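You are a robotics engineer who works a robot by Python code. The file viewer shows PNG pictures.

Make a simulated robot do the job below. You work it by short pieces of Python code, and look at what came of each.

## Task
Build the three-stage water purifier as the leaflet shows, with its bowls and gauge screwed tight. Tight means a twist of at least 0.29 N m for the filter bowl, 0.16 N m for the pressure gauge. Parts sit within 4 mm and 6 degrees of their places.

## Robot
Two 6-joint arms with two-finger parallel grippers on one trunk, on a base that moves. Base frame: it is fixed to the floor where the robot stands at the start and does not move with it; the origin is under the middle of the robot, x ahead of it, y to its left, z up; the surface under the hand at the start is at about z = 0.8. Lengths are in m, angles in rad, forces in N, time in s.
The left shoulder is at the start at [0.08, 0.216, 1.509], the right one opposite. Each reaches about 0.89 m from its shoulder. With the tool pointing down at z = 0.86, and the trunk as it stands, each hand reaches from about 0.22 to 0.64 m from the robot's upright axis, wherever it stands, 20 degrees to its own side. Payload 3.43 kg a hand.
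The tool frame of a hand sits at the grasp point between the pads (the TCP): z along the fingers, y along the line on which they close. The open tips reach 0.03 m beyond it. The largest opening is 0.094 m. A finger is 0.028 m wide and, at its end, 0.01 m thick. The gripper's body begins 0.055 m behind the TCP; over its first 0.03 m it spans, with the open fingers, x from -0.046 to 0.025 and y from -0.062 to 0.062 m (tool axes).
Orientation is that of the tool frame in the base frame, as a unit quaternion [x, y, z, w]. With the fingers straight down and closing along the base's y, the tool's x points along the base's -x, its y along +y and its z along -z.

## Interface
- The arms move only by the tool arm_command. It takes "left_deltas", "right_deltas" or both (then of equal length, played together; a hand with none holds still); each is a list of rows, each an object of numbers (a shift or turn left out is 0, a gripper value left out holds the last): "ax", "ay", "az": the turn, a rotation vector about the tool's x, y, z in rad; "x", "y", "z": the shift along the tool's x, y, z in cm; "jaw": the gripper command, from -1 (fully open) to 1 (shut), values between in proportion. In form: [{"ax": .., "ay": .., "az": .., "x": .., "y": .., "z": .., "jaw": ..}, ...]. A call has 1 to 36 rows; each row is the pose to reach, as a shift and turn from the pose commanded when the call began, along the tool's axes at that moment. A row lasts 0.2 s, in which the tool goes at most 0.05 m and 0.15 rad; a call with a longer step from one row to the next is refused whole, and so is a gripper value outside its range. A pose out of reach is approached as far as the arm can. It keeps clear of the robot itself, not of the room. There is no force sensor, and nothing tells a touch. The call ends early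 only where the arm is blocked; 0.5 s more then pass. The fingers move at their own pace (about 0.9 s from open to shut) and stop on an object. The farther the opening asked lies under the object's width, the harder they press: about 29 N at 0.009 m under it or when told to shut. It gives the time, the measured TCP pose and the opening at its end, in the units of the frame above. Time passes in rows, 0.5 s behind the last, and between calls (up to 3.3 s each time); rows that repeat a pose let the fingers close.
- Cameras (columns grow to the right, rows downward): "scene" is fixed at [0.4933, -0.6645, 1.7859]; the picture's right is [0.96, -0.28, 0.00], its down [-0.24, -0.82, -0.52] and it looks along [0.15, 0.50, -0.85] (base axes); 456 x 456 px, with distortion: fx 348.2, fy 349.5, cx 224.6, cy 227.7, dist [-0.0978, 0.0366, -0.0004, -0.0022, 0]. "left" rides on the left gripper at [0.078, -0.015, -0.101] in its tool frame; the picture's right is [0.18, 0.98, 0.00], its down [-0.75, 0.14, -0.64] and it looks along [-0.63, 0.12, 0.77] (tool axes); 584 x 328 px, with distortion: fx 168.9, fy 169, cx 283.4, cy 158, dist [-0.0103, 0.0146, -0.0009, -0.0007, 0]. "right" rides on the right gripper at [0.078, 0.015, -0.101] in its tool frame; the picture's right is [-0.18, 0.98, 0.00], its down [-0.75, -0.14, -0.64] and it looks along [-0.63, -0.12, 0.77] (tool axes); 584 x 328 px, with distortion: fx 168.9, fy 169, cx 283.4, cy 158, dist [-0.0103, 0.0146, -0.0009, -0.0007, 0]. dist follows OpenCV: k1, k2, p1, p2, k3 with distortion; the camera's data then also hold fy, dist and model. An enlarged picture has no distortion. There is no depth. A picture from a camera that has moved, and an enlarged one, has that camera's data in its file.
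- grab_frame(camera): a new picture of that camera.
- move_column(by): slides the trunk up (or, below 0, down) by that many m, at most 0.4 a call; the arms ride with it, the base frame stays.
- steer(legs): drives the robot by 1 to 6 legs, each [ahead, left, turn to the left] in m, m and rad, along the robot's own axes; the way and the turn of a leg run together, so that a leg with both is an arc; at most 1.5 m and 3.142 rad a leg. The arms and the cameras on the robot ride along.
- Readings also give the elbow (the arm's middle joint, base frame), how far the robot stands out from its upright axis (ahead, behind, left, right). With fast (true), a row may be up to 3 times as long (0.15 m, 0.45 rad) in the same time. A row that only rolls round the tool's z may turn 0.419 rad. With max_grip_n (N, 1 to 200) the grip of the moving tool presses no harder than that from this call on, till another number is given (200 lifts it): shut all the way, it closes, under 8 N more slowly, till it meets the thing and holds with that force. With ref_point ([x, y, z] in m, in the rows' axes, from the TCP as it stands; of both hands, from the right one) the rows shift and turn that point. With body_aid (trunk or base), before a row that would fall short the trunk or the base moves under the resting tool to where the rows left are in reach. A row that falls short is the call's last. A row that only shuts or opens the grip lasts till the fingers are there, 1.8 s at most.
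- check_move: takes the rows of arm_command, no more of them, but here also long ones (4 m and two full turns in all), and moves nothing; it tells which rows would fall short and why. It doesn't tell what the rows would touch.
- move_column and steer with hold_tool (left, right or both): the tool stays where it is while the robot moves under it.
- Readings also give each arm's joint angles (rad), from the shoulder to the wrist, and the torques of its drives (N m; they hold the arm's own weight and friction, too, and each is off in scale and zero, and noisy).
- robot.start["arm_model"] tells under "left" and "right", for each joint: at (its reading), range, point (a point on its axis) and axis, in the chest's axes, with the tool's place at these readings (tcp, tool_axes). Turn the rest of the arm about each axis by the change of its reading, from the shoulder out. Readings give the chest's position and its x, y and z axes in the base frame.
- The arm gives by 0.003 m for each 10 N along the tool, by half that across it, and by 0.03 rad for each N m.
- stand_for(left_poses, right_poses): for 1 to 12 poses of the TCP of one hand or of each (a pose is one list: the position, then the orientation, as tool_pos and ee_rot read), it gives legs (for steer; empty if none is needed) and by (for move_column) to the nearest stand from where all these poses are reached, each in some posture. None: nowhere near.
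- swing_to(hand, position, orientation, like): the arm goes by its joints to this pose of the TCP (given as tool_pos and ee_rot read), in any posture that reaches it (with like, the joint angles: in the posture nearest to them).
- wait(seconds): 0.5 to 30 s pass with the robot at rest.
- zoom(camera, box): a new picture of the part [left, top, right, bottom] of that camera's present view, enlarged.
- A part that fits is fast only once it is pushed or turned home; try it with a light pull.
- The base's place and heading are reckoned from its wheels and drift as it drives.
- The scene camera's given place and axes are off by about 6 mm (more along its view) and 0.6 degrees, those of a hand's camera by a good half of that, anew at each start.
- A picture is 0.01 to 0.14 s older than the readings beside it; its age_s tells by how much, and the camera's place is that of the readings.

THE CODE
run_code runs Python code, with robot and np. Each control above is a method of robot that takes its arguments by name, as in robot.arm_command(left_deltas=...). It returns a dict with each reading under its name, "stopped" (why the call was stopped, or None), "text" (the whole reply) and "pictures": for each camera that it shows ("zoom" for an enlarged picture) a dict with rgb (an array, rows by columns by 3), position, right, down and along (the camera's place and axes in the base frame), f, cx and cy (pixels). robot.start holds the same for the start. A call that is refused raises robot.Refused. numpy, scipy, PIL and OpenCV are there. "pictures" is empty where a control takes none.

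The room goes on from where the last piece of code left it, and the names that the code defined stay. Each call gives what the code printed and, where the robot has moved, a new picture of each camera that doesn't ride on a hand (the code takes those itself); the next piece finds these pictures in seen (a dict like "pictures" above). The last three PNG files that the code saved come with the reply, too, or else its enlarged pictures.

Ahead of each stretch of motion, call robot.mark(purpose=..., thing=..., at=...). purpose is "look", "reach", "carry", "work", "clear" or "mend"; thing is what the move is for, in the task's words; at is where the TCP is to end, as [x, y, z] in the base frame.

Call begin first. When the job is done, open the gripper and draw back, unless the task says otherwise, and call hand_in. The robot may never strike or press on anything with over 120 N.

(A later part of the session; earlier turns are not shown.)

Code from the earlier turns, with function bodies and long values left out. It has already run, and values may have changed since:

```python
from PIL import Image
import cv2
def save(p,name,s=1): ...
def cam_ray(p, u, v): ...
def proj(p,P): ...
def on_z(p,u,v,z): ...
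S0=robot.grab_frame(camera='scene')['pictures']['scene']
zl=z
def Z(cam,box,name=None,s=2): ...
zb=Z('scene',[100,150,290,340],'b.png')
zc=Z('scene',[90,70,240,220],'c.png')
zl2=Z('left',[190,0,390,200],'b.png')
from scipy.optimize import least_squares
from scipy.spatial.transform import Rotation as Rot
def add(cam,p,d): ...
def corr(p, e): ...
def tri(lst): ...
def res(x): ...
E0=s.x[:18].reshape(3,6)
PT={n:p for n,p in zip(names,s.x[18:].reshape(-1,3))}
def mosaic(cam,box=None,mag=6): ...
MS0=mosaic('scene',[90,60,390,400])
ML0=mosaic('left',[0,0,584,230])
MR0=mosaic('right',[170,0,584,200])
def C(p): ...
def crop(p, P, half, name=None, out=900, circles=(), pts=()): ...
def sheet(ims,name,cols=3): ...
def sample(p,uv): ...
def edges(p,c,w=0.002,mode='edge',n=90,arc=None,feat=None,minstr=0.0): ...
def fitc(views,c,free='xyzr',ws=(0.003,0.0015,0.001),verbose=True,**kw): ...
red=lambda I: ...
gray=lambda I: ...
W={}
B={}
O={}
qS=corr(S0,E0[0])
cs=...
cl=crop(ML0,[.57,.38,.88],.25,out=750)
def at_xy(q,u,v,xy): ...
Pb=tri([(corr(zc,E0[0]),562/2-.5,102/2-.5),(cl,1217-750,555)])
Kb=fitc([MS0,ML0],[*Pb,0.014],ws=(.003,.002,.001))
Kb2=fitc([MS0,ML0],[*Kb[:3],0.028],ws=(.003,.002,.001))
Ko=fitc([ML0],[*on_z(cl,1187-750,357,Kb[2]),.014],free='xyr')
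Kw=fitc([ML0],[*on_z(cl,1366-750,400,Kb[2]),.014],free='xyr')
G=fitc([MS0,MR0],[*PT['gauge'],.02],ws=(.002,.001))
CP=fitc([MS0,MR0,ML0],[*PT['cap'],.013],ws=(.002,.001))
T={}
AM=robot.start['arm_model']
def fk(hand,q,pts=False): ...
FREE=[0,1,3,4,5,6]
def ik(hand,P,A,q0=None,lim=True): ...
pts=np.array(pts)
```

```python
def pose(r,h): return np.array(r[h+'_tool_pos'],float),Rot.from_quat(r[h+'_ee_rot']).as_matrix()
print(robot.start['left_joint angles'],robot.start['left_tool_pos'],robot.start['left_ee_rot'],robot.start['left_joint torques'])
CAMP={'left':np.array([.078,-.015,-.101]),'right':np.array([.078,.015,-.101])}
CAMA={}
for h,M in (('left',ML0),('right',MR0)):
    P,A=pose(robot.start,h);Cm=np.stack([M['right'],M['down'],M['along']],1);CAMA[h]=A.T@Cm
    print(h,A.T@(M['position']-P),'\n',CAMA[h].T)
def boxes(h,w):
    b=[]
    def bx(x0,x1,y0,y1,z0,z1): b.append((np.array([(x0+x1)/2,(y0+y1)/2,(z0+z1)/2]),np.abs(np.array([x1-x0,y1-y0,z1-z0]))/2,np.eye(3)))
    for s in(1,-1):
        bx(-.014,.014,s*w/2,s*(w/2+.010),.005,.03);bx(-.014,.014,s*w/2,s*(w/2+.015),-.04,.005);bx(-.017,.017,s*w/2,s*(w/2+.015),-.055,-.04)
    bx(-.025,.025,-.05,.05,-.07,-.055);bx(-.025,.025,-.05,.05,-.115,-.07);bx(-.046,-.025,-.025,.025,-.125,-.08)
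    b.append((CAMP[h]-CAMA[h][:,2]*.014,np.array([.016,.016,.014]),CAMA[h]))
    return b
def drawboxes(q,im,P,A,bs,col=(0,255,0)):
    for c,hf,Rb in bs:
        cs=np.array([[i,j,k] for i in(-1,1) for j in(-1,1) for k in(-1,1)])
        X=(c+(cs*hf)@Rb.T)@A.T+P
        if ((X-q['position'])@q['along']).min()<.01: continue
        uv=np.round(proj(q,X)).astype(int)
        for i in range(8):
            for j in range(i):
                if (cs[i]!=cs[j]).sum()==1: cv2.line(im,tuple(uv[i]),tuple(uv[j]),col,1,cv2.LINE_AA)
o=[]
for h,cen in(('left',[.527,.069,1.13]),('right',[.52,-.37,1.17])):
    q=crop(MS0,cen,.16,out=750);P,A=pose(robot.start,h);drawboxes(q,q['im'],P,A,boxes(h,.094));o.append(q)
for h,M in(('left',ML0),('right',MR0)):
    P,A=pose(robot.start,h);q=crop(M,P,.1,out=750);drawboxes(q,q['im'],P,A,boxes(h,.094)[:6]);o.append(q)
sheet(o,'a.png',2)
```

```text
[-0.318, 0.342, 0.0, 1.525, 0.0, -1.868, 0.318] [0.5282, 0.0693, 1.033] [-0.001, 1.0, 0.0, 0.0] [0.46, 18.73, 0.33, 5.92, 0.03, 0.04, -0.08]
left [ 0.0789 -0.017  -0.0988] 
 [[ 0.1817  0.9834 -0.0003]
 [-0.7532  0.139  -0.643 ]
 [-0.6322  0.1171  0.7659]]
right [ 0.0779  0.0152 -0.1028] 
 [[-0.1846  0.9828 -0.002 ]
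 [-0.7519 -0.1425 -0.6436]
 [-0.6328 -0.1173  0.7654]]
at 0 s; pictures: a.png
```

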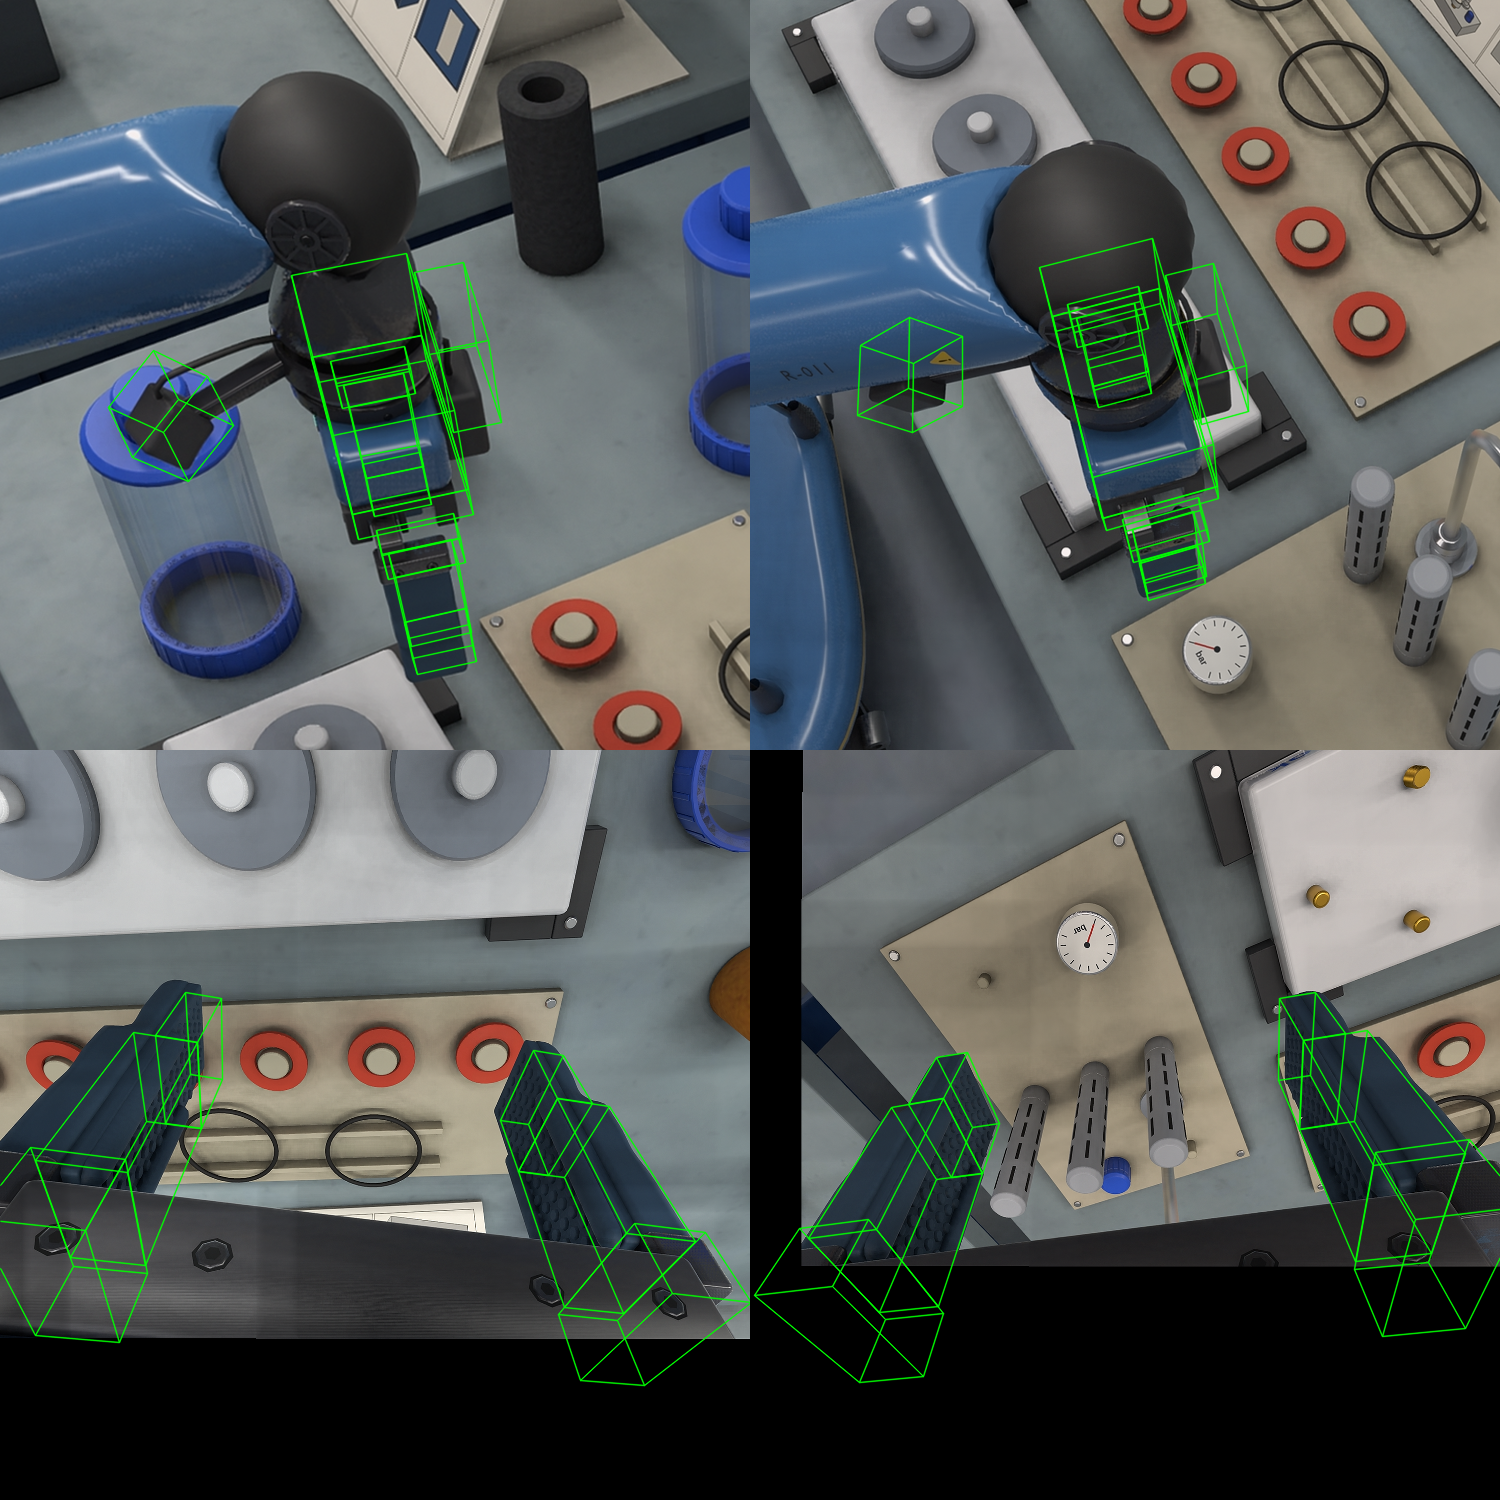

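```python
r=robot.grab_frame(camera='left');print(r['text'])
print([k for k in r])
for h in('left','right'):
    p,a=fk(h,robot.start[h+'_joint angles']);print(h,p+robot.start['chest position'],Rot.from_matrix(a).as_quat(),np.array(AM[h]['tcp'])+robot.start['chest position'])
print(robot.check_move(left_deltas=[{'z':1}])['text'])
print(robot.stand_for(right_poses=[[.771,-.122,.851,0,1,0,0],[.504,-.11,.92,0,1,0,0]]))
```

```text
taken
['stopped', 'text', 'taken', 'pictures']
left [0.5271 0.0686 1.0318] [-0.      1.      0.0001 -0.0003] [0.5271 0.0688 1.0318]
right [ 0.52   -0.3697  1.0765] [ 0.      1.     -0.      0.0001] [ 0.5198 -0.3696  1.0764]
every row is in reach
{'stopped': None, 'text': 'legs: [[0.225, 0.0, 0.0], [0.0, 0.0, 0.262]]\nby: -0.1', 'legs': [[0.225, 0.0, 0.0], [0.0, 0.0, 0.262]], 'by': -0.1, 'pictures': {}}
at 0 s; pictures: scene
```

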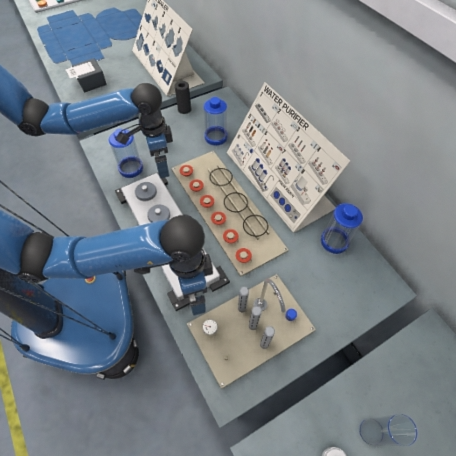

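```python
TH=np.arctan2(*(B['p3'][:2]-B['p1'][:2])*[1,-1]);print(np.degrees(TH))
EV=np.array([np.cos(TH),np.sin(TH),0]);EW=np.array([-np.sin(TH),np.cos(TH),0]);EZ=np.array([0,0,1.])
def vw(P): P=np.array(P)[...,:3];return np.stack([P@EV,P@EW,P[...,2]],-1)
def xyz(v,w,z): return v*EV+w*EW+z*EZ
zq=corr(Z('scene',[0,220,200,420]),E0[0])
for z in(.2,.25,.3,.35):
    print(z,[on_z(zq,u/2,v/2,z)[:2].round(3) for u,v in[(430,260),(525,510),(565,248),(620,450),(600,320),(590,580),(62,480)]])
print('pod',[on_z(zq,u/2,v/2,.12)[:2].round(3) for u,v in[(643,580),(635,540),(610,670),(540,702)]])
print('edge',[vw(on_z(zq,u/2,v/2,.808)) for u,v in[(690,300),(912,745),(548,0)]])
q=corr(zl,E0[0])
bl,br=[on_z(q,u/2,v/2,.809) for u,v in[(86,446),(463,897)]];print('leaf',vw(bl),vw(br))
for (u,v),b in zip([(304,36),(794,488)],[bl,br]):
    d=cam_ray(q,u/2,v/2)[0];e=br-bl;t=(b-q['position'])@e/(d@e);print(vw(q['position']+t*d))
c4=crop(MS0,[.72,-.38,.88],.13,out=750);c5=crop(ML0,[.72,-.38,.84],.25,out=750)
Fb=tri([(c4,1049-750,1155-750),(c5,360,1103-750)]);print('tap collar',Fb,vw(Fb))
print('stem top',at_xy(c4,1088-750,1005-750,Fb[:2]))
# arc assumed in the plane v=const
for u,v in[(1088,1005),(1100,990),(1125,1005),(1160,1055),(1195,1130),(1222,1200),(1228,1245)]:
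    d=cam_ray(c4,u-750,v-750)[0];t=(Fb-c4['position'])@EV/(d@EV);print(vw(c4['position']+t*d))
sheet([crop(ML0,Fb,.06,out=750),crop(MS0,Fb+[0,-.03,.08],.07,out=750)],'a.png',2)
save(Z('left',[0,60,200,230]),'b.png',2)
```

```text
12.985596051381673
0.2 [array([0.063, 0.177]), array([ 0.132, -0.135]), array([0.211, 0.148]), array([ 0.236, -0.101]), array([0.237, 0.05 ]), array([ 0.186, -0.224]), array([-0.328,  0.035])]
0.25 [array([0.077, 0.15 ]), array([ 0.143, -0.152]), array([0.22 , 0.122]), array([ 0.244, -0.119]), array([0.245, 0.027]), array([ 0.196, -0.239]), array([-0.302,  0.013])]
0.3 [array([0.09 , 0.123]), array([ 0.155, -0.169]), array([0.23 , 0.096]), array([ 0.252, -0.137]), array([0.253, 0.005]), array([ 0.206, -0.253]), array([-0.276, -0.01 ])]
0.35 [array([0.104, 0.097]), array([ 0.166, -0.186]), array([0.239, 0.07 ]), array([ 0.261, -0.155]), array([ 0.262, -0.018]), array([ 0.216, -0.267]), array([-0.25 , -0.032])]
pod [array([ 0.224, -0.218]), array([ 0.223, -0.175]), array([ 0.177, -0.297]), array([ 0.104, -0.307])]
edge [array([ 0.337, -0.313,  0.808]), array([ 0.3403, -0.636 ,  0.808 ]), array([ 0.3392, -0.0303,  0.808 ])]
leaf [0.8127 0.0463 0.809 ] [ 0.8254 -0.3675  0.809 ]
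[0.9586 0.0507 1.0659]
[ 0.9709 -0.363   1.0684]
tap collar [ 0.6987 -0.3714  0.8445] [ 0.5974 -0.5189  0.8445]
stem top [ 0.6984 -0.3712  0.9797]
[ 0.5974 -0.5184  0.979 ]
[ 0.5974 -0.5217  0.9973]
[ 0.5974 -0.5331  1.009 ]
[ 0.5974 -0.552   1.0094]
[ 0.5974 -0.5737  0.9966]
[ 0.5974 -0.5921  0.98  ]
[ 0.5974 -0.6005  0.9598]
at 0 s; pictures: a.png, b.png
```

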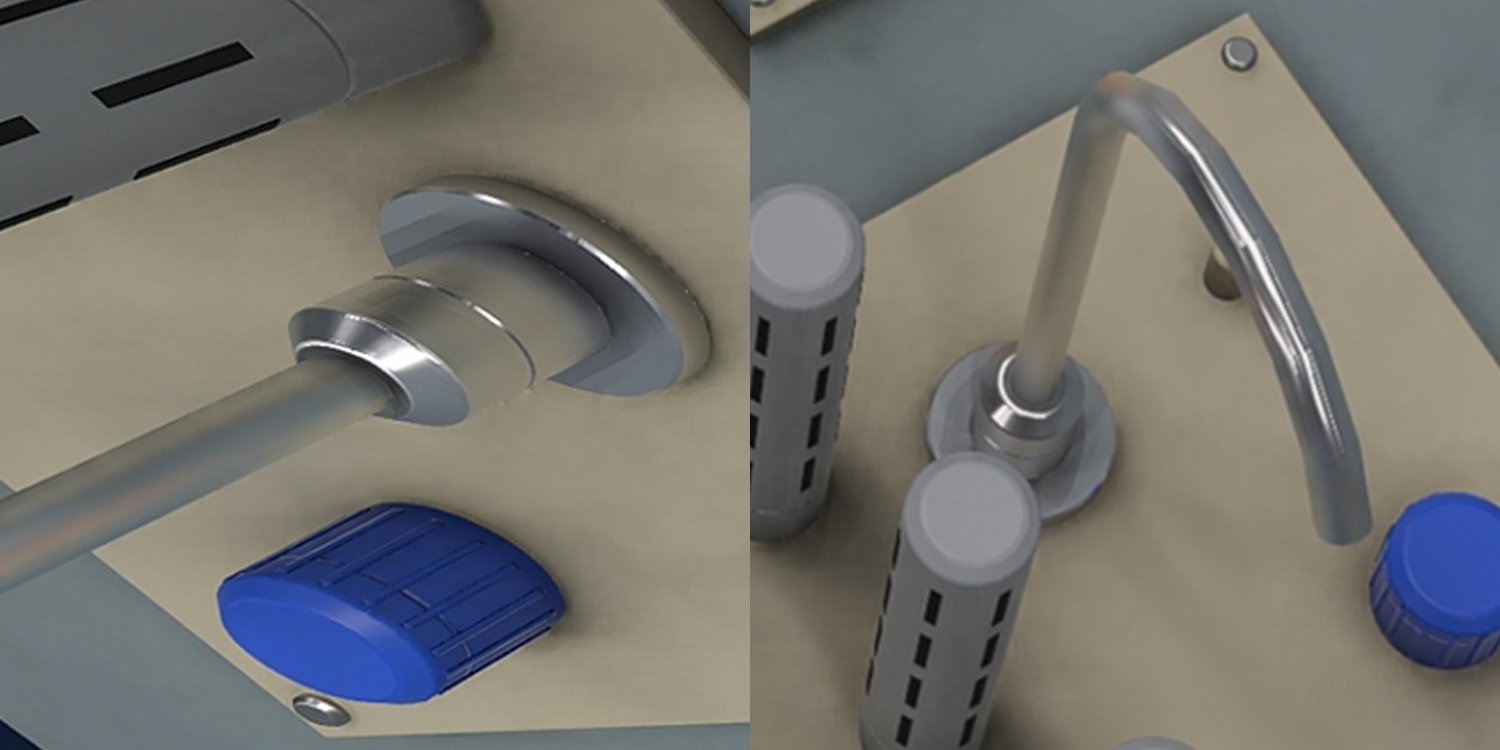

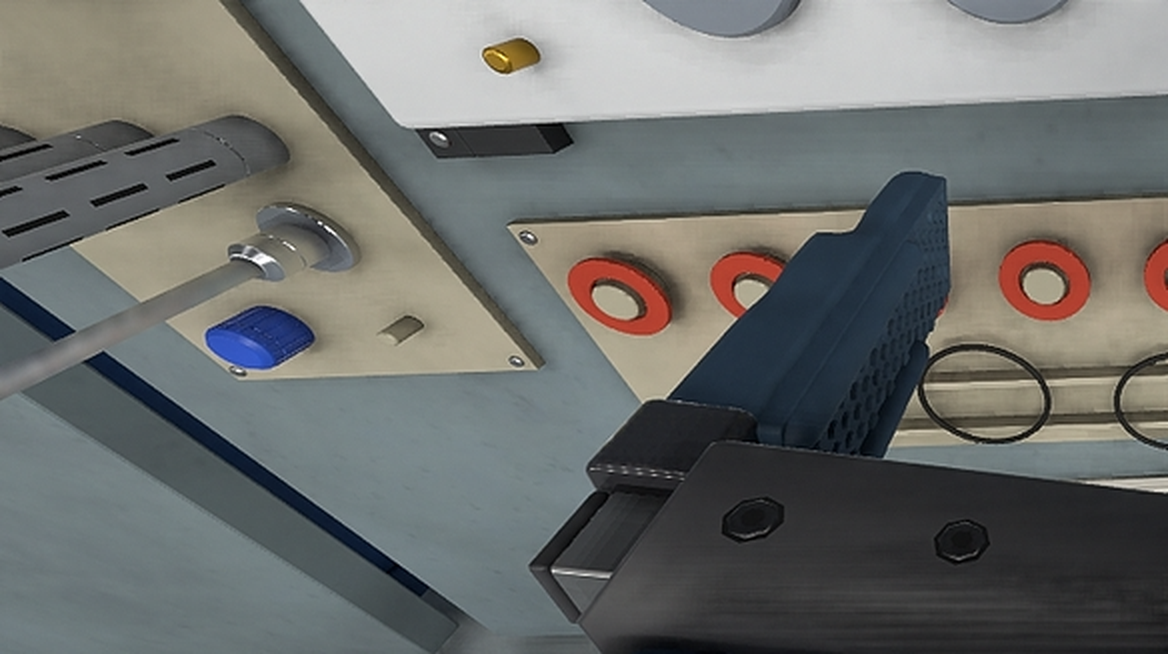

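```python
def Rz(a): return Rot.from_rotvec([0,0,a]).as_matrix()
DOWN=np.diag([-1.,1,-1])
def ori(yaw=0,tilt=0):
    # yaw (deg) from the bench's v axis: direction the camera looks; tilt (deg): fingers lean that way
    return Rz(TH+np.radians(yaw))@Rot.from_rotvec([0,-np.radians(tilt),0]).as_matrix()@DOWN
def chest(r):
    A=np.array(r['chest axes'],float).T;u,s,vt=np.linalg.svd(A);return np.array(r['chest position'],float),u@vt
ST={'r':robot.start,'off':np.zeros(4)}   # off: odometry -> map (x,y,z,yaw)
CMD={h:[np.array(AM[h]['tcp'])+robot.start['chest position'],DOWN.copy()] for h in('left','right')}
JAW={'left':-1.,'right':-1.};LOG=[]
def o2m(P,A=None):
    R_=Rz(ST['off'][3]);P=R_@P+ST['off'][:3];return P if A is None else (P,R_@A)
def m2o(P,A=None):
    R_=Rz(ST['off'][3]).T;P=R_@(np.array(P)-ST['off'][:3]);return P if A is None else (P,R_@A)
def cur(h): return o2m(*CMD[h])
def fkw(h,r=None):
    r=r or ST['r'];c,Ac=chest(r);p,a=fk(h,r[h+'_joint angles']);return c+Ac@p,Ac@a
def jaw(w): return float(np.clip(1-2*w/0.094,-1,1))
def report(r,hs=('left','right')):
    print('t',r['t'],'stopped',r['stopped'],'chest',r['chest position'])
    for h in hs:
        P,A=pose(r,h);p,a=fkw(h,r);c,ac=CMD[h]
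        print(h,'vw',vw(o2m(c)),'read-cmd',((P-c)*1e3).round(1),(Rot.from_matrix(A@ac.T).as_rotvec()*1e3).round(0),'fk-cmd',((p-c)*1e3).round(1),(Rot.from_matrix(a@ac.T).as_rotvec()*1e3).round(0),'w',r[h+'_gripper_width'],'\n   q',r[h+'_joint angles'],'tq',r[h+'_joint torques'])
def took(r,hs=('left','right')):
    ST['r']=r;LOG.append((r,{h:[CMD[h][0].copy(),CMD[h][1].copy()] for h in CMD},ST['off'].copy()));report(r,hs);return r
def ride(r):
    c0,A0=chest(ST['r']);c1,A1=chest(r);dz=np.arctan2(A1[1,0],A1[0,0])-np.arctan2(A0[1,0],A0[0,0])
    for h in CMD: CMD[h]=[c1+Rz(dz)@(CMD[h][0]-c0),Rz(dz)@CMD[h][1]]
    return took(r)
def plan(h,wps,start=None,acc=0.45,j0=None):
    # wps: dicts P, A, w (opening), v (m/s on the way to it), b (corner rounding)
    P0,A0=start or cur(h);Ps=[np.array(P0)];As=[A0];js=[JAW[h] if j0 is None else j0];vs=[];bs=[0]
    for w in wps:
        Ps.append(np.array(w.get('P',Ps[-1]),float));As.append(w.get('A',As[-1]));js.append(jaw(w['w']) if 'w' in w else js[-1]);vs.append(w.get('v',.2));bs.append(w.get('b',.04))
    n=len(wps);rv=[Rot.from_matrix(As[i].T@As[i+1]).as_rotvec() for i in range(n)]
    Ls=np.array([max(np.linalg.norm(Ps[i+1]-Ps[i]),np.linalg.norm(rv[i])*.32,1e-4) for i in range(n)]);S=np.r_[0,np.cumsum(Ls)]
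    bl=[0]+[min(bs[i],Ls[i-1]*.5,Ls[i]*.5) for i in range(1,n)]+[0]
    def ramp(x,b): return np.maximum(x,0) if b<1e-6 else np.where(x<-b,0,np.where(x>b,x,(x+b)**2/(4*b)))
    s=np.linspace(0,S[-1],max(50,int(S[-1]/.001)))
    vm=np.array(vs)[np.clip(np.searchsorted(S,s)-1,0,n-1)].astype(float)
    for i in range(1,n):
        d0=(Ps[i]-Ps[i-1])/Ls[i-1];d1=(Ps[i+1]-Ps[i])/Ls[i];k=np.linalg.norm(d1-d0)
        if k>.1: m=abs(s-S[i])<=bl[i]+.001;vm[m]=np.minimum(vm[m],max(.03,np.sqrt(acc*2*bl[i]/k)))
    vm[0]=vm[-1]=0;ds=s[1]-s[0]
    for i in range(1,len(s)): vm[i]=min(vm[i],np.sqrt(vm[i-1]**2+2*acc*ds))
    for i in range(len(s)-2,-1,-1): vm[i]=min(vm[i],np.sqrt(vm[i+1]**2+2*acc*ds))
    t=np.r_[0,np.cumsum(2*ds/(vm[1:]+vm[:-1]))];N=max(1,int(np.ceil(t[-1]/.2)))
    out=[]
    for si in np.interp(np.arange(1,N+1)/N*t[-1],t,s):
        fr=[float((ramp(si-S[i],bl[i])-ramp(si-S[i+1],bl[i+1]))/Ls[i]) for i in range(n)]
        P=Ps[0]+sum(f*(Ps[i+1]-Ps[i]) for i,f in enumerate(fr));A=As[0]
        for i,f in enumerate(fr): A=A@Rot.from_rotvec(rv[i]*f).as_matrix()
        k=int(np.clip(np.searchsorted(S,si-1e-9),1,n))
        out.append((P,A,js[k]))
    return out
def rows(h,tr):
    P0,A0=cur(h);out=[];prev=np.zeros(3)
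    for P,A,j in tr:
        d=A0.T@(P-P0)*100;r=Rot.from_matrix(A0.T@A).as_rotvec();nr=np.linalg.norm(r)
        if nr>1e-6:
            alt=r*(1-2*np.pi/nr)
            if np.linalg.norm(alt-prev)<np.linalg.norm(r-prev): r=alt
        prev=r;out.append(dict(x=float(d[0]),y=float(d[1]),z=float(d[2]),ax=float(r[0]),ay=float(r[1]),az=float(r[2]),jaw=float(j)))
    return out
def run(left=None,right=None,check=True,**kw):
    trs={h:list(t) for h,t in(('left',left),('right',right)) if t};N=max(len(t) for t in trs.values())
    for t in trs.values(): t+= [t[-1]]*(N-len(t))
    for i in range(0,N,36):
        a={h+'_deltas':rows(h,t[i:i+36]) for h,t in trs.items()}
        if check:
            c=robot.check_move(**a)['text']
            if not c.startswith('every row is in reach'): print('NOT RUN:',c);return None
        r=robot.arm_command(**a,**kw)
        for h,t in trs.items(): P,A,j=t[min(i+35,N-1)];CMD[h]=list(m2o(P,A));JAW[h]=j
        took(r,list(trs))
        if r['stopped']: print(r['text']);break
    return r
def hold(h,n,w=None,at=None):
    P,A=at[:2] if at else cur(h);return [(P,A,(at[2] if at else JAW[h]) if w is None else jaw(w))]*n
def mark(purpose,thing,P): robot.mark(purpose=purpose,thing=thing,at=[float(x) for x in m2o(P)])
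d=0.07*EV-0.11*EW;leg=Rz(-TH/2)@d/np.sinc(TH/2/np.pi);print(leg)
mark('reach','O-ring',np.r_[O['o1'][:2],.852])
r=ride(robot.steer(legs=[[float(leg[0]),float(leg[1]),float(TH)]]));print(r['text'])
```

```text
[ 0.0822 -0.1016  0.    ]
t 1.6 stopped None chest [0.0893, -0.0873, 1.507]
left vw [ 0.5939 -0.0332  1.0306] read-cmd [ 2.6 -1.9  1.5] [-2. -2. -0.] fk-cmd [ 1.1 -0.6  0.9] [-1. -1. -0.] w 0.0939 
   q [-0.318, 0.342, 0.0, 1.525, 0.0, -1.868, 0.318] tq [0.66, 18.04, 0.33, 6.1, 0.04, 0.14, -0.07]
right vw [ 0.5892 -0.4717  1.0752] read-cmd [ 3.3 -2.2  3.2] [-2. -2. -0.] fk-cmd [ 1.4 -0.5  1.3] [-1. -3. -0.] w 0.094 
   q [0.337, 0.36, 0.0, 1.641, 0.0, -2.0, -0.337] tq [-0.88, 13.7, 0.43, 8.38, 0.07, 0.07, -0.05]
t: 1.6
left_tool_pos: [0.5888, 0.0992, 1.0321]
left_ee_rot: [-0.116, 0.993, -0.001, 0.001]
left_gripper_width: 0.0939
left_joint angles: [-0.318, 0.342, 0.0, 1.525, 0.0, -1.868, 0.318]
left_joint torques: [0.66, 18.04, 0.33, 6.1, 0.04, 0.14, -0.07]
left_elbow: [0.2758, 0.1249, 1.1796]
right_tool_pos: [0.6835, -0.3294, 1.0784]
right_ee_rot: [-0.116, 0.993, -0.001, 0.001]
right_gripper_width: 0.094
right_joint angles: [0.337, 0.36, 0.0, 1.641, 0.0, -2.0, -0.337]
right_joint torques: [-0.88, 13.7, 0.43, 8.38, 0.07, 0.07, -0.05]
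right_elbow: [0.3799, -0.2989, 1.1827]
trunk travel left (down, up): [-0.84, 0.0]
robot x, y, heading: [0.0917, -0.0887, 0.232]
stands out: [0.573, 0.406, 0.357, 0.43]
chest position: [0.0893, -0.0873, 1.507]
chest axes: [[0.973, 0.2306, 0.0019], [-0.2306, 0.973, -0.0014], [-0.0021, 0.0009, 1.0]]
at 2 s; pictures: scene
```

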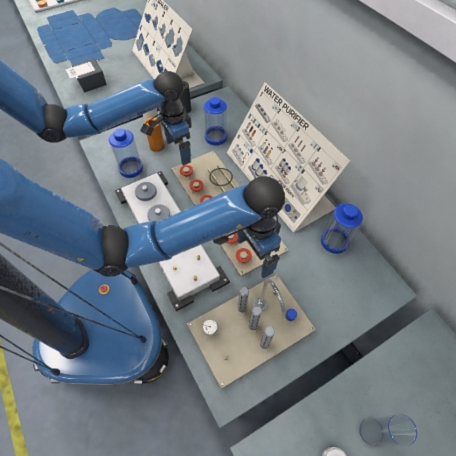

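```python
VIEWS=[]
def reg(M,r):
    M['r']=r
    if M['cam']!='scene':
        h=M['cam'];M['fk']=fkw(h,r);M['rd']=pose(r,h);M['cmd']=[CMD[h][0].copy(),CMD[h][1].copy()];M['stand']=ST.get('stand',0)
    VIEWS.append(M);return M
ST['stand']=0
for M in(MS0,ML0,MR0): reg(M,robot.start)
ST['stand']=1
ML1=reg(mosaic('left',[0,0,584,230]),ST['r']);MR1=reg(mosaic('right',[100,0,584,210]),ST['r'])
MS1=reg(mosaic('scene',[100,90,330,340]),ST['r'])
Image.fromarray(ML1['rgb']).resize((1700,int(1700*ML1['rgb'].shape[0]/ML1['rgb'].shape[1]))).save('a.png')
Image.fromarray(MR1['rgb']).resize((1700,int(1700*MR1['rgb'].shape[0]/MR1['rgb'].shape[1]))).save('b.png')
sheet([crop(M,PT[k],.008,out=260,circles=[[*PT[k],.0035]]) for M,k in[(MS0,'b1nl'),(MR0,'b1nl'),(ML0,'b2nr'),(ML0,'b2nl'),(MR0,'knr'),(ML0,'kfr')]]+[crop(M,PT[k],.02,out=260,circles=[[*PT[k],.011]]) for M,k in[(MS0,'w3'),(MR0,'w3'),(ML0,'w3'),(ML0,'w6'),(MR0,'w5'),(MS0,'w5')]],'c.png',6)
```

```text
at 2 s; pictures: a.png, b.png, c.png
```

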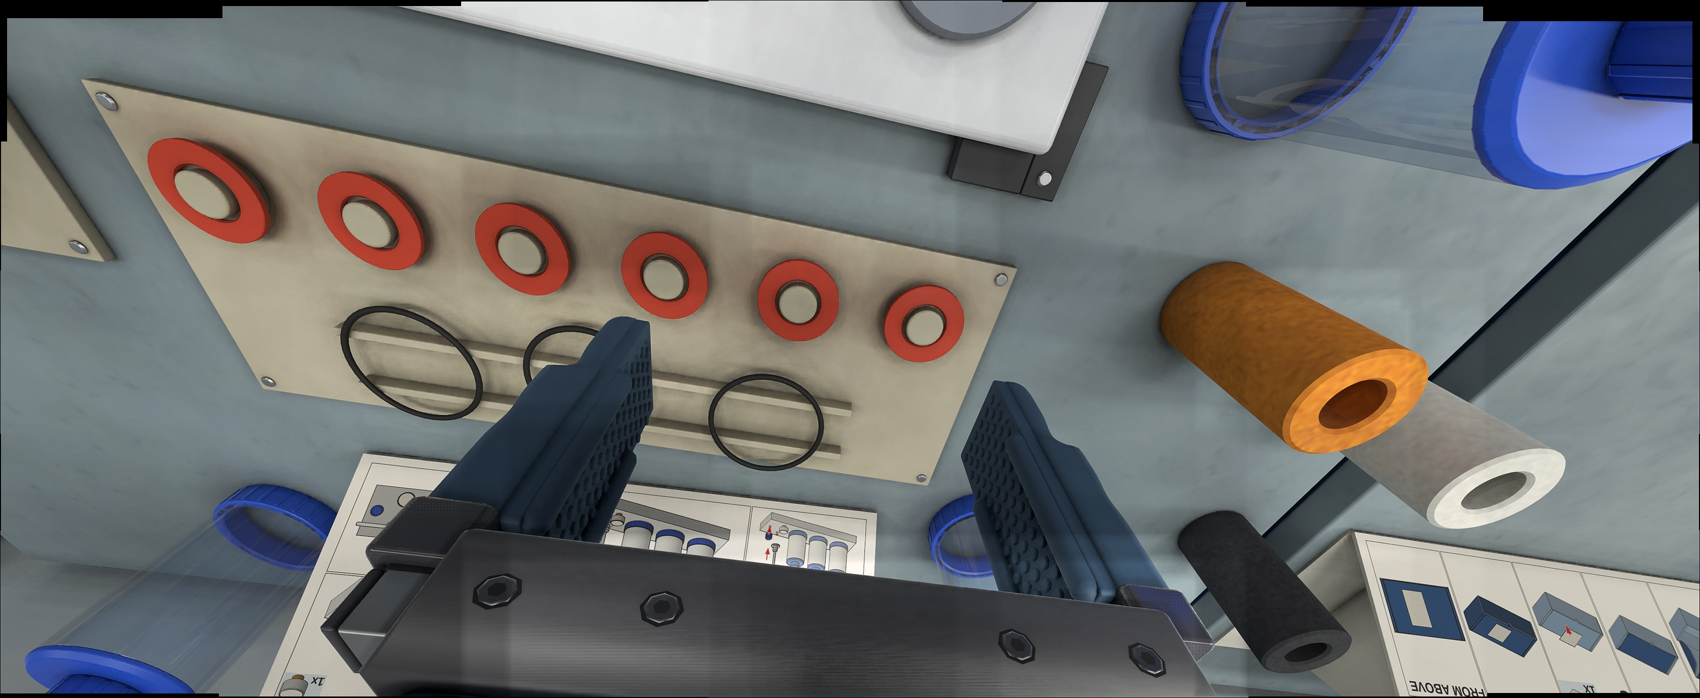

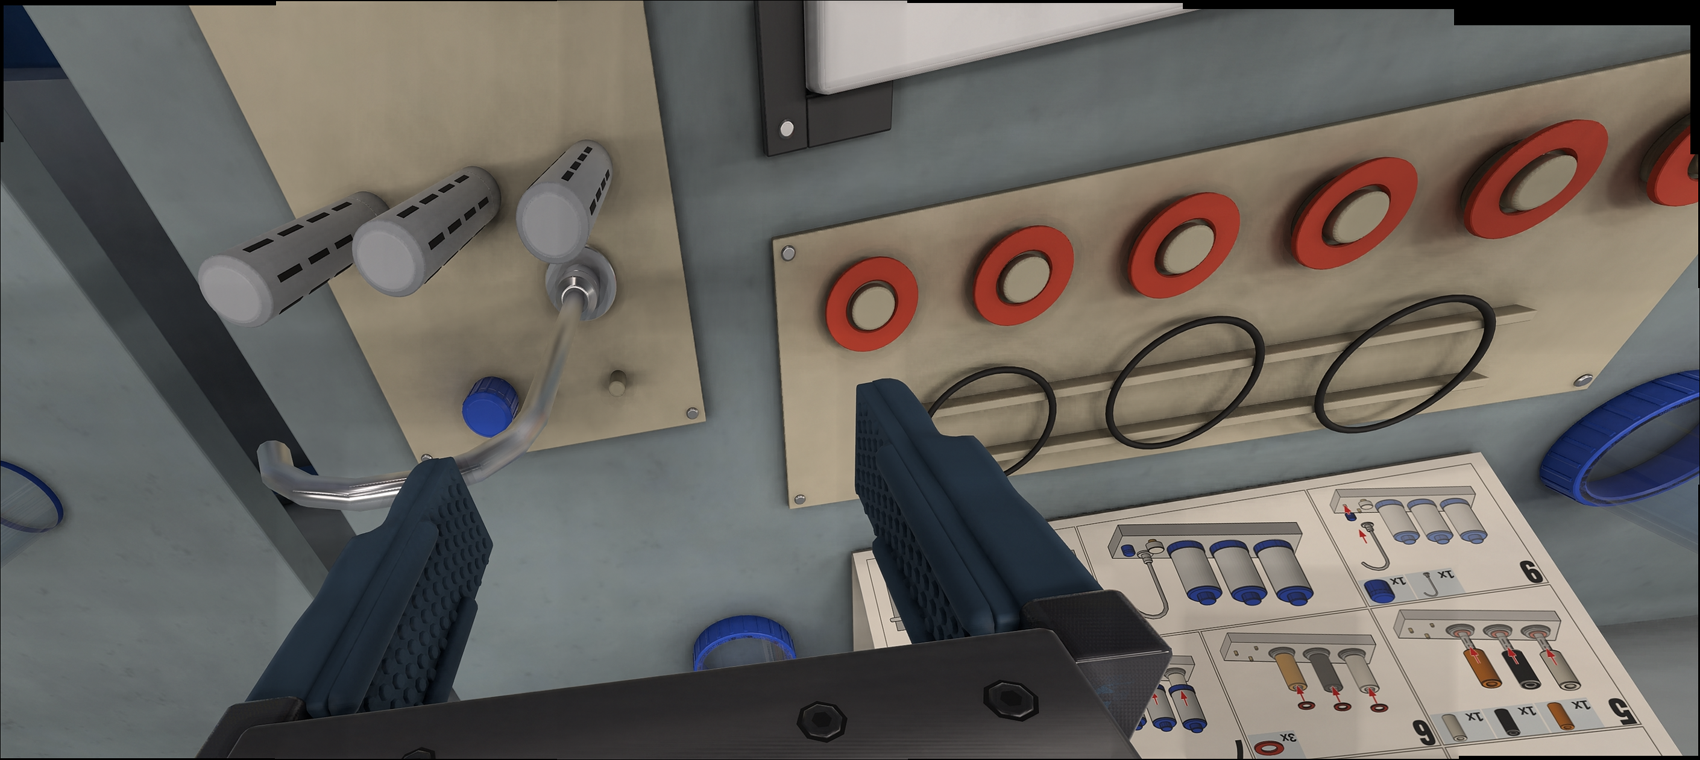

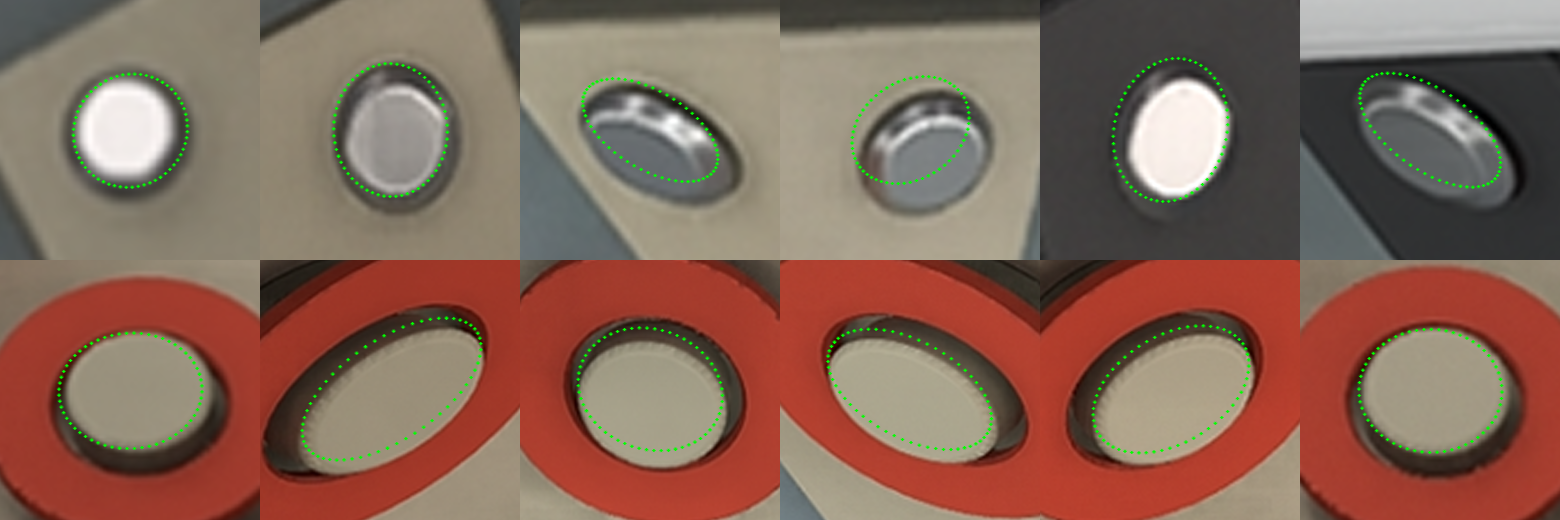

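```python
a=CAMA['left'];b=CAMA['right'].copy();b[1,:]*=-1;b[:,0]*=-1
u,s_,vt=np.linalg.svd((a+b)/2);CAMA0={'left':u@vt};b=CAMA0['left'].copy();b[1,:]*=-1;b[:,0]*=-1;CAMA0['right']=b
CHR={0:[robot.start],1:[ST['r']]}   # readings per stand
def chest_avg(stand,r):
    L_=CHR[stand];c=np.mean([x['chest position'] for x in L_],0);z=r['chest position'][2]
    c[2]=np.mean([x['chest position'][2] for x in L_ if abs(x['chest position'][2]-z)<.004])
    return c,Rot.from_matrix([chest(x)[1] for x in L_]).mean().as_matrix()
OFFS={0:np.zeros(6),1:np.zeros(6)};EM={'left':np.zeros(6),'right':np.zeros(6),'scene':E0[0].copy()}
def toolpose(M,e=None,off=None):
    h=M['cam'];key=len(CHR[M['stand']])
    if M.get('key')!=key:
        c,Ac=chest_avg(M['stand'],M['r']);p,a=fk(h,M['r'][h+'_joint angles']);M['pa']=(c,c+Ac@p,Ac@a);M['key']=key
    c,P,A=M['pa'];e=M.get('e',np.zeros(6)) if e is None else e;off=OFFS[M['stand']] if off is None else off
    Ro=Rot.from_rotvec(off[3:]).as_matrix()
    return c+Ro@(P-c)+off[:3]+e[:3],Rot.from_rotvec(e[3:]).as_matrix()@Ro@A
def campose(M,e=None,off=None,em=None):
    h=M['cam'];em=EM[h] if em is None else em
    if h=='scene': q=corr(M,em);return q['position'],np.stack([q['right'],q['down'],q['along']],1)
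    P,A=toolpose(M,e,off);return P+A@(CAMP[h]+em[:3]),A@Rot.from_rotvec(em[3:]).as_matrix()@CAMA0[h]
def C(M):
    o,A=campose(M);q=dict(M);q['position']=o;q['right'],q['down'],q['along']=A.T;q['corrected']=True;return q
LM={}
for k in['b1nl','b1nr','b1fl','b1fr','b2nr','b2nl','b2fl','kfr','knr']: LM[k]=dict(c=np.r_[PT[k],.003],kind='screw')
LM['b2fr']=dict(c=np.r_[on_z(corr(zb,E0[0]),885/2,472/2,.8132),.003],kind='screw')
LM['knl']=dict(c=np.r_[on_z(corr(zb,E0[0]),92/2,197/2,.8205),.003],kind='screw')
LM['kfl']=dict(c=np.r_[on_z(corr(zl2,E0[1]),795/2,274/2,.8205),.003],kind='screw')
for k in W: LM[k]=dict(c=np.r_[PT[k],.011],kind='wpeg')
for k in B: LM[k]=dict(c=np.r_[PT[k],.0089],kind='peg');LM['B'+k[1]]=dict(c=np.r_[B[k][:2],.853,.037],kind='boss')
for k in O: LM[k]=dict(c=O[k].copy(),kind='ring')
for k in T: LM[k]=dict(c=T[k].copy(),kind='tube')
LM['gauge']=dict(c=G.copy(),kind='gauge')
for k in('bg','bc','bf'): LM[k]=dict(c=np.r_[PT[k]+[0,0,.001],.0042],kind='pin')
def ortho(M,c,half,res=0.0002,q=None):
    q=q or C(M);n=int(2*half/res)|1;g=(np.arange(n)-n//2)*res
    X,Y=np.meshgrid(c[0]+g,c[1]+g);P=np.stack([X,Y,np.full_like(X,c[2])],-1).reshape(-1,3)
    return sample(M,proj(q,P).reshape(n,n,2))
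def coarse(M,c,rng=.006,dark=False,res=.00025):
    I=ortho(M,c,c[3]+rng+.002,res).astype(np.float32);I=cv2.GaussianBlur(I,(0,0),1.2);n=I.shape[0];m=int(rng/res)
    a=np.linspace(0,2*np.pi,72,endpoint=False);sc=np.zeros((2*m+1,2*m+1))
    gx=cv2.Sobel(I,-1,1,0)/8;gy=cv2.Sobel(I,-1,0,1)/8;dk=np.clip(90-I.mean(2),0,50)/10
    for t in a:
        i=int(round(n//2+c[3]/res*np.sin(t)));j=int(round(n//2+c[3]/res*np.cos(t)));sl=(slice(i-m,i+m+1),slice(j-m,j+m+1))
        if dark: sc+=dk[sl]
        else:
            rad=np.linalg.norm(gx[sl]*np.cos(t)+gy[sl]*np.sin(t),axis=2);tan=np.linalg.norm(-gx[sl]*np.sin(t)+gy[sl]*np.cos(t),axis=2)
            sc+=np.sqrt(np.clip(rad-tan,0,30))
    return sc/72,res,m
def inview(M,c,mg=0):
    q=C(M)
    if (c[:3]-q['position'])@q['along']<.03: return False
    uv=proj(q,c[:3])[0];H,W_=M['rgb'].shape[:2]
    return mg<uv[0]<W_-mg and mg<uv[1]<H-mg and M['rgb'][int(uv[1]),int(uv[0])].sum()>0
def quality(M,c,**kw):
    q,uv=edges(M,c,kw.pop('w',.0008),**kw)
    if len(uv)<10: return 0
    P=on_z(q,uv[:,0],uv[:,1],c[2]);r=np.hypot(P[:,0]-c[0],P[:,1]-c[1])-c[3];return (abs(r)<.00028).sum()/90
def detect(M,keys=None,rng=.006,show=None):
    ks=[k for k in(keys or LM) if not LM[k].get('gone') and inview(M,LM[k]['c'],5)]
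    sc={k:coarse(M,LM[k]['c'],rng,LM[k]['kind']=='ring') for k in ks}
    tot=sum(cv2.GaussianBlur(s[0],(0,0),2)-s[0].mean() for s in sc.values());i0,j0=np.unravel_index(tot.argmax(),tot.shape)
    M['obs']={};ims=[]
    for k in ks:
        s,res,m=sc[k];I,J=np.mgrid[:2*m+1,:2*m+1];s=s*(np.hypot(I-i0,J-j0)*res<.0028);i,j=np.unravel_index(s.argmax(),s.shape)
        c=LM[k]['c']+[(j-m)*res,(i-m)*res,0,0];ring=LM[k]['kind']=='ring'
        try:
            c2=fitc([M],c,free='xyr' if LM[k]['kind'] in('screw','wpeg','peg','tube','pin') else 'xy',verbose=False,**(dict(mode='dark',ws=(.005,.005)) if ring else dict(ws=(.0008,.0006))))
            ql=quality(M,c2,**(dict(mode='dark',w=.005) if ring else {}))
        except Exception as e: continue
        good=ql>(.55 if ring else .62) and abs(c2[3]-c[3])<.0006
        if good: M['obs'][k]=proj(C(M),c2[:3])[0]
        if show:
            im=crop(M,c2[:3],c[3]*1.9,out=200,circles=[c2])['im'];cv2.putText(im,f'{k} {ql:.2f}',(2,14),0,.5,(0,255,0) if good else (255,0,0),1);ims.append(im)
    if show: sheet(ims,show,8)
    print(M['cam'],'shift',(np.array([j0,i0])-m)*res*1e3,list(M['obs']))
for M in VIEWS: detect(M,show={id(ML1):'a.png',id(MR1):'b.png',id(MS1):'c.png'}.get(id(M)),rng=.008)
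```

```text
scene shift [ 0.   -0.25] ['b1nl', 'b1nr', 'b1fl', 'b1fr', 'b2nr', 'b2fl', 'kfr', 'knr', 'b2fr', 'knl', 'w1', 'w2', 'w3', 'w4', 'w5', 'w6', 'p1', 'p2', 'o1', 'o2', 'o3', 't1', 't2', 't3', 'gauge', 'bf']
left shift [1.25 0.75] ['b2nr', 'b2nl', 'kfr', 'kfl', 'w1', 'w2', 'w3', 'w6', 'p1', 'B1', 'p2', 'B2', 'p3', 'o1', 'o2', 'bc']
right shift [0.   1.25] ['b1nl', 'b1nr', 'b1fl', 'b1fr', 'kfr', 'knr', 'w2', 'w3', 'w4', 'w5', 'p3', 't1', 't2', 't3', 'gauge', 'bg', 'bc', 'bf']
left shift [2.25 4.  ] ['b1fl', 'b2nr', 'b2nl', 'b2fr', 'kfl', 'w1', 'w2', 'w3', 'w4', 'w5', 'w6', 'o1', 'o3']
right shift [2.25 3.25] ['b1fl', 'b2nr', 'kfr', 'b2fr', 'w2', 'w3', 'w4', 'w5', 'w6', 'o1', 'o2', 't1', 't2', 't3']
scene shift [ 0.   -0.25] ['b1nl', 'b1fl', 'b1fr', 'b2nr', 'b2fl', 'kfr', 'knr', 'b2fr', 'knl', 'kfl', 'w1', 'w2', 'w3', 'w6', 'p1', 'p2', 'o1', 't1', 't2', 't3', 'gauge', 'bg', 'bc', 'bf']
at 2 s; pictures: a.png, b.png, c.png
```

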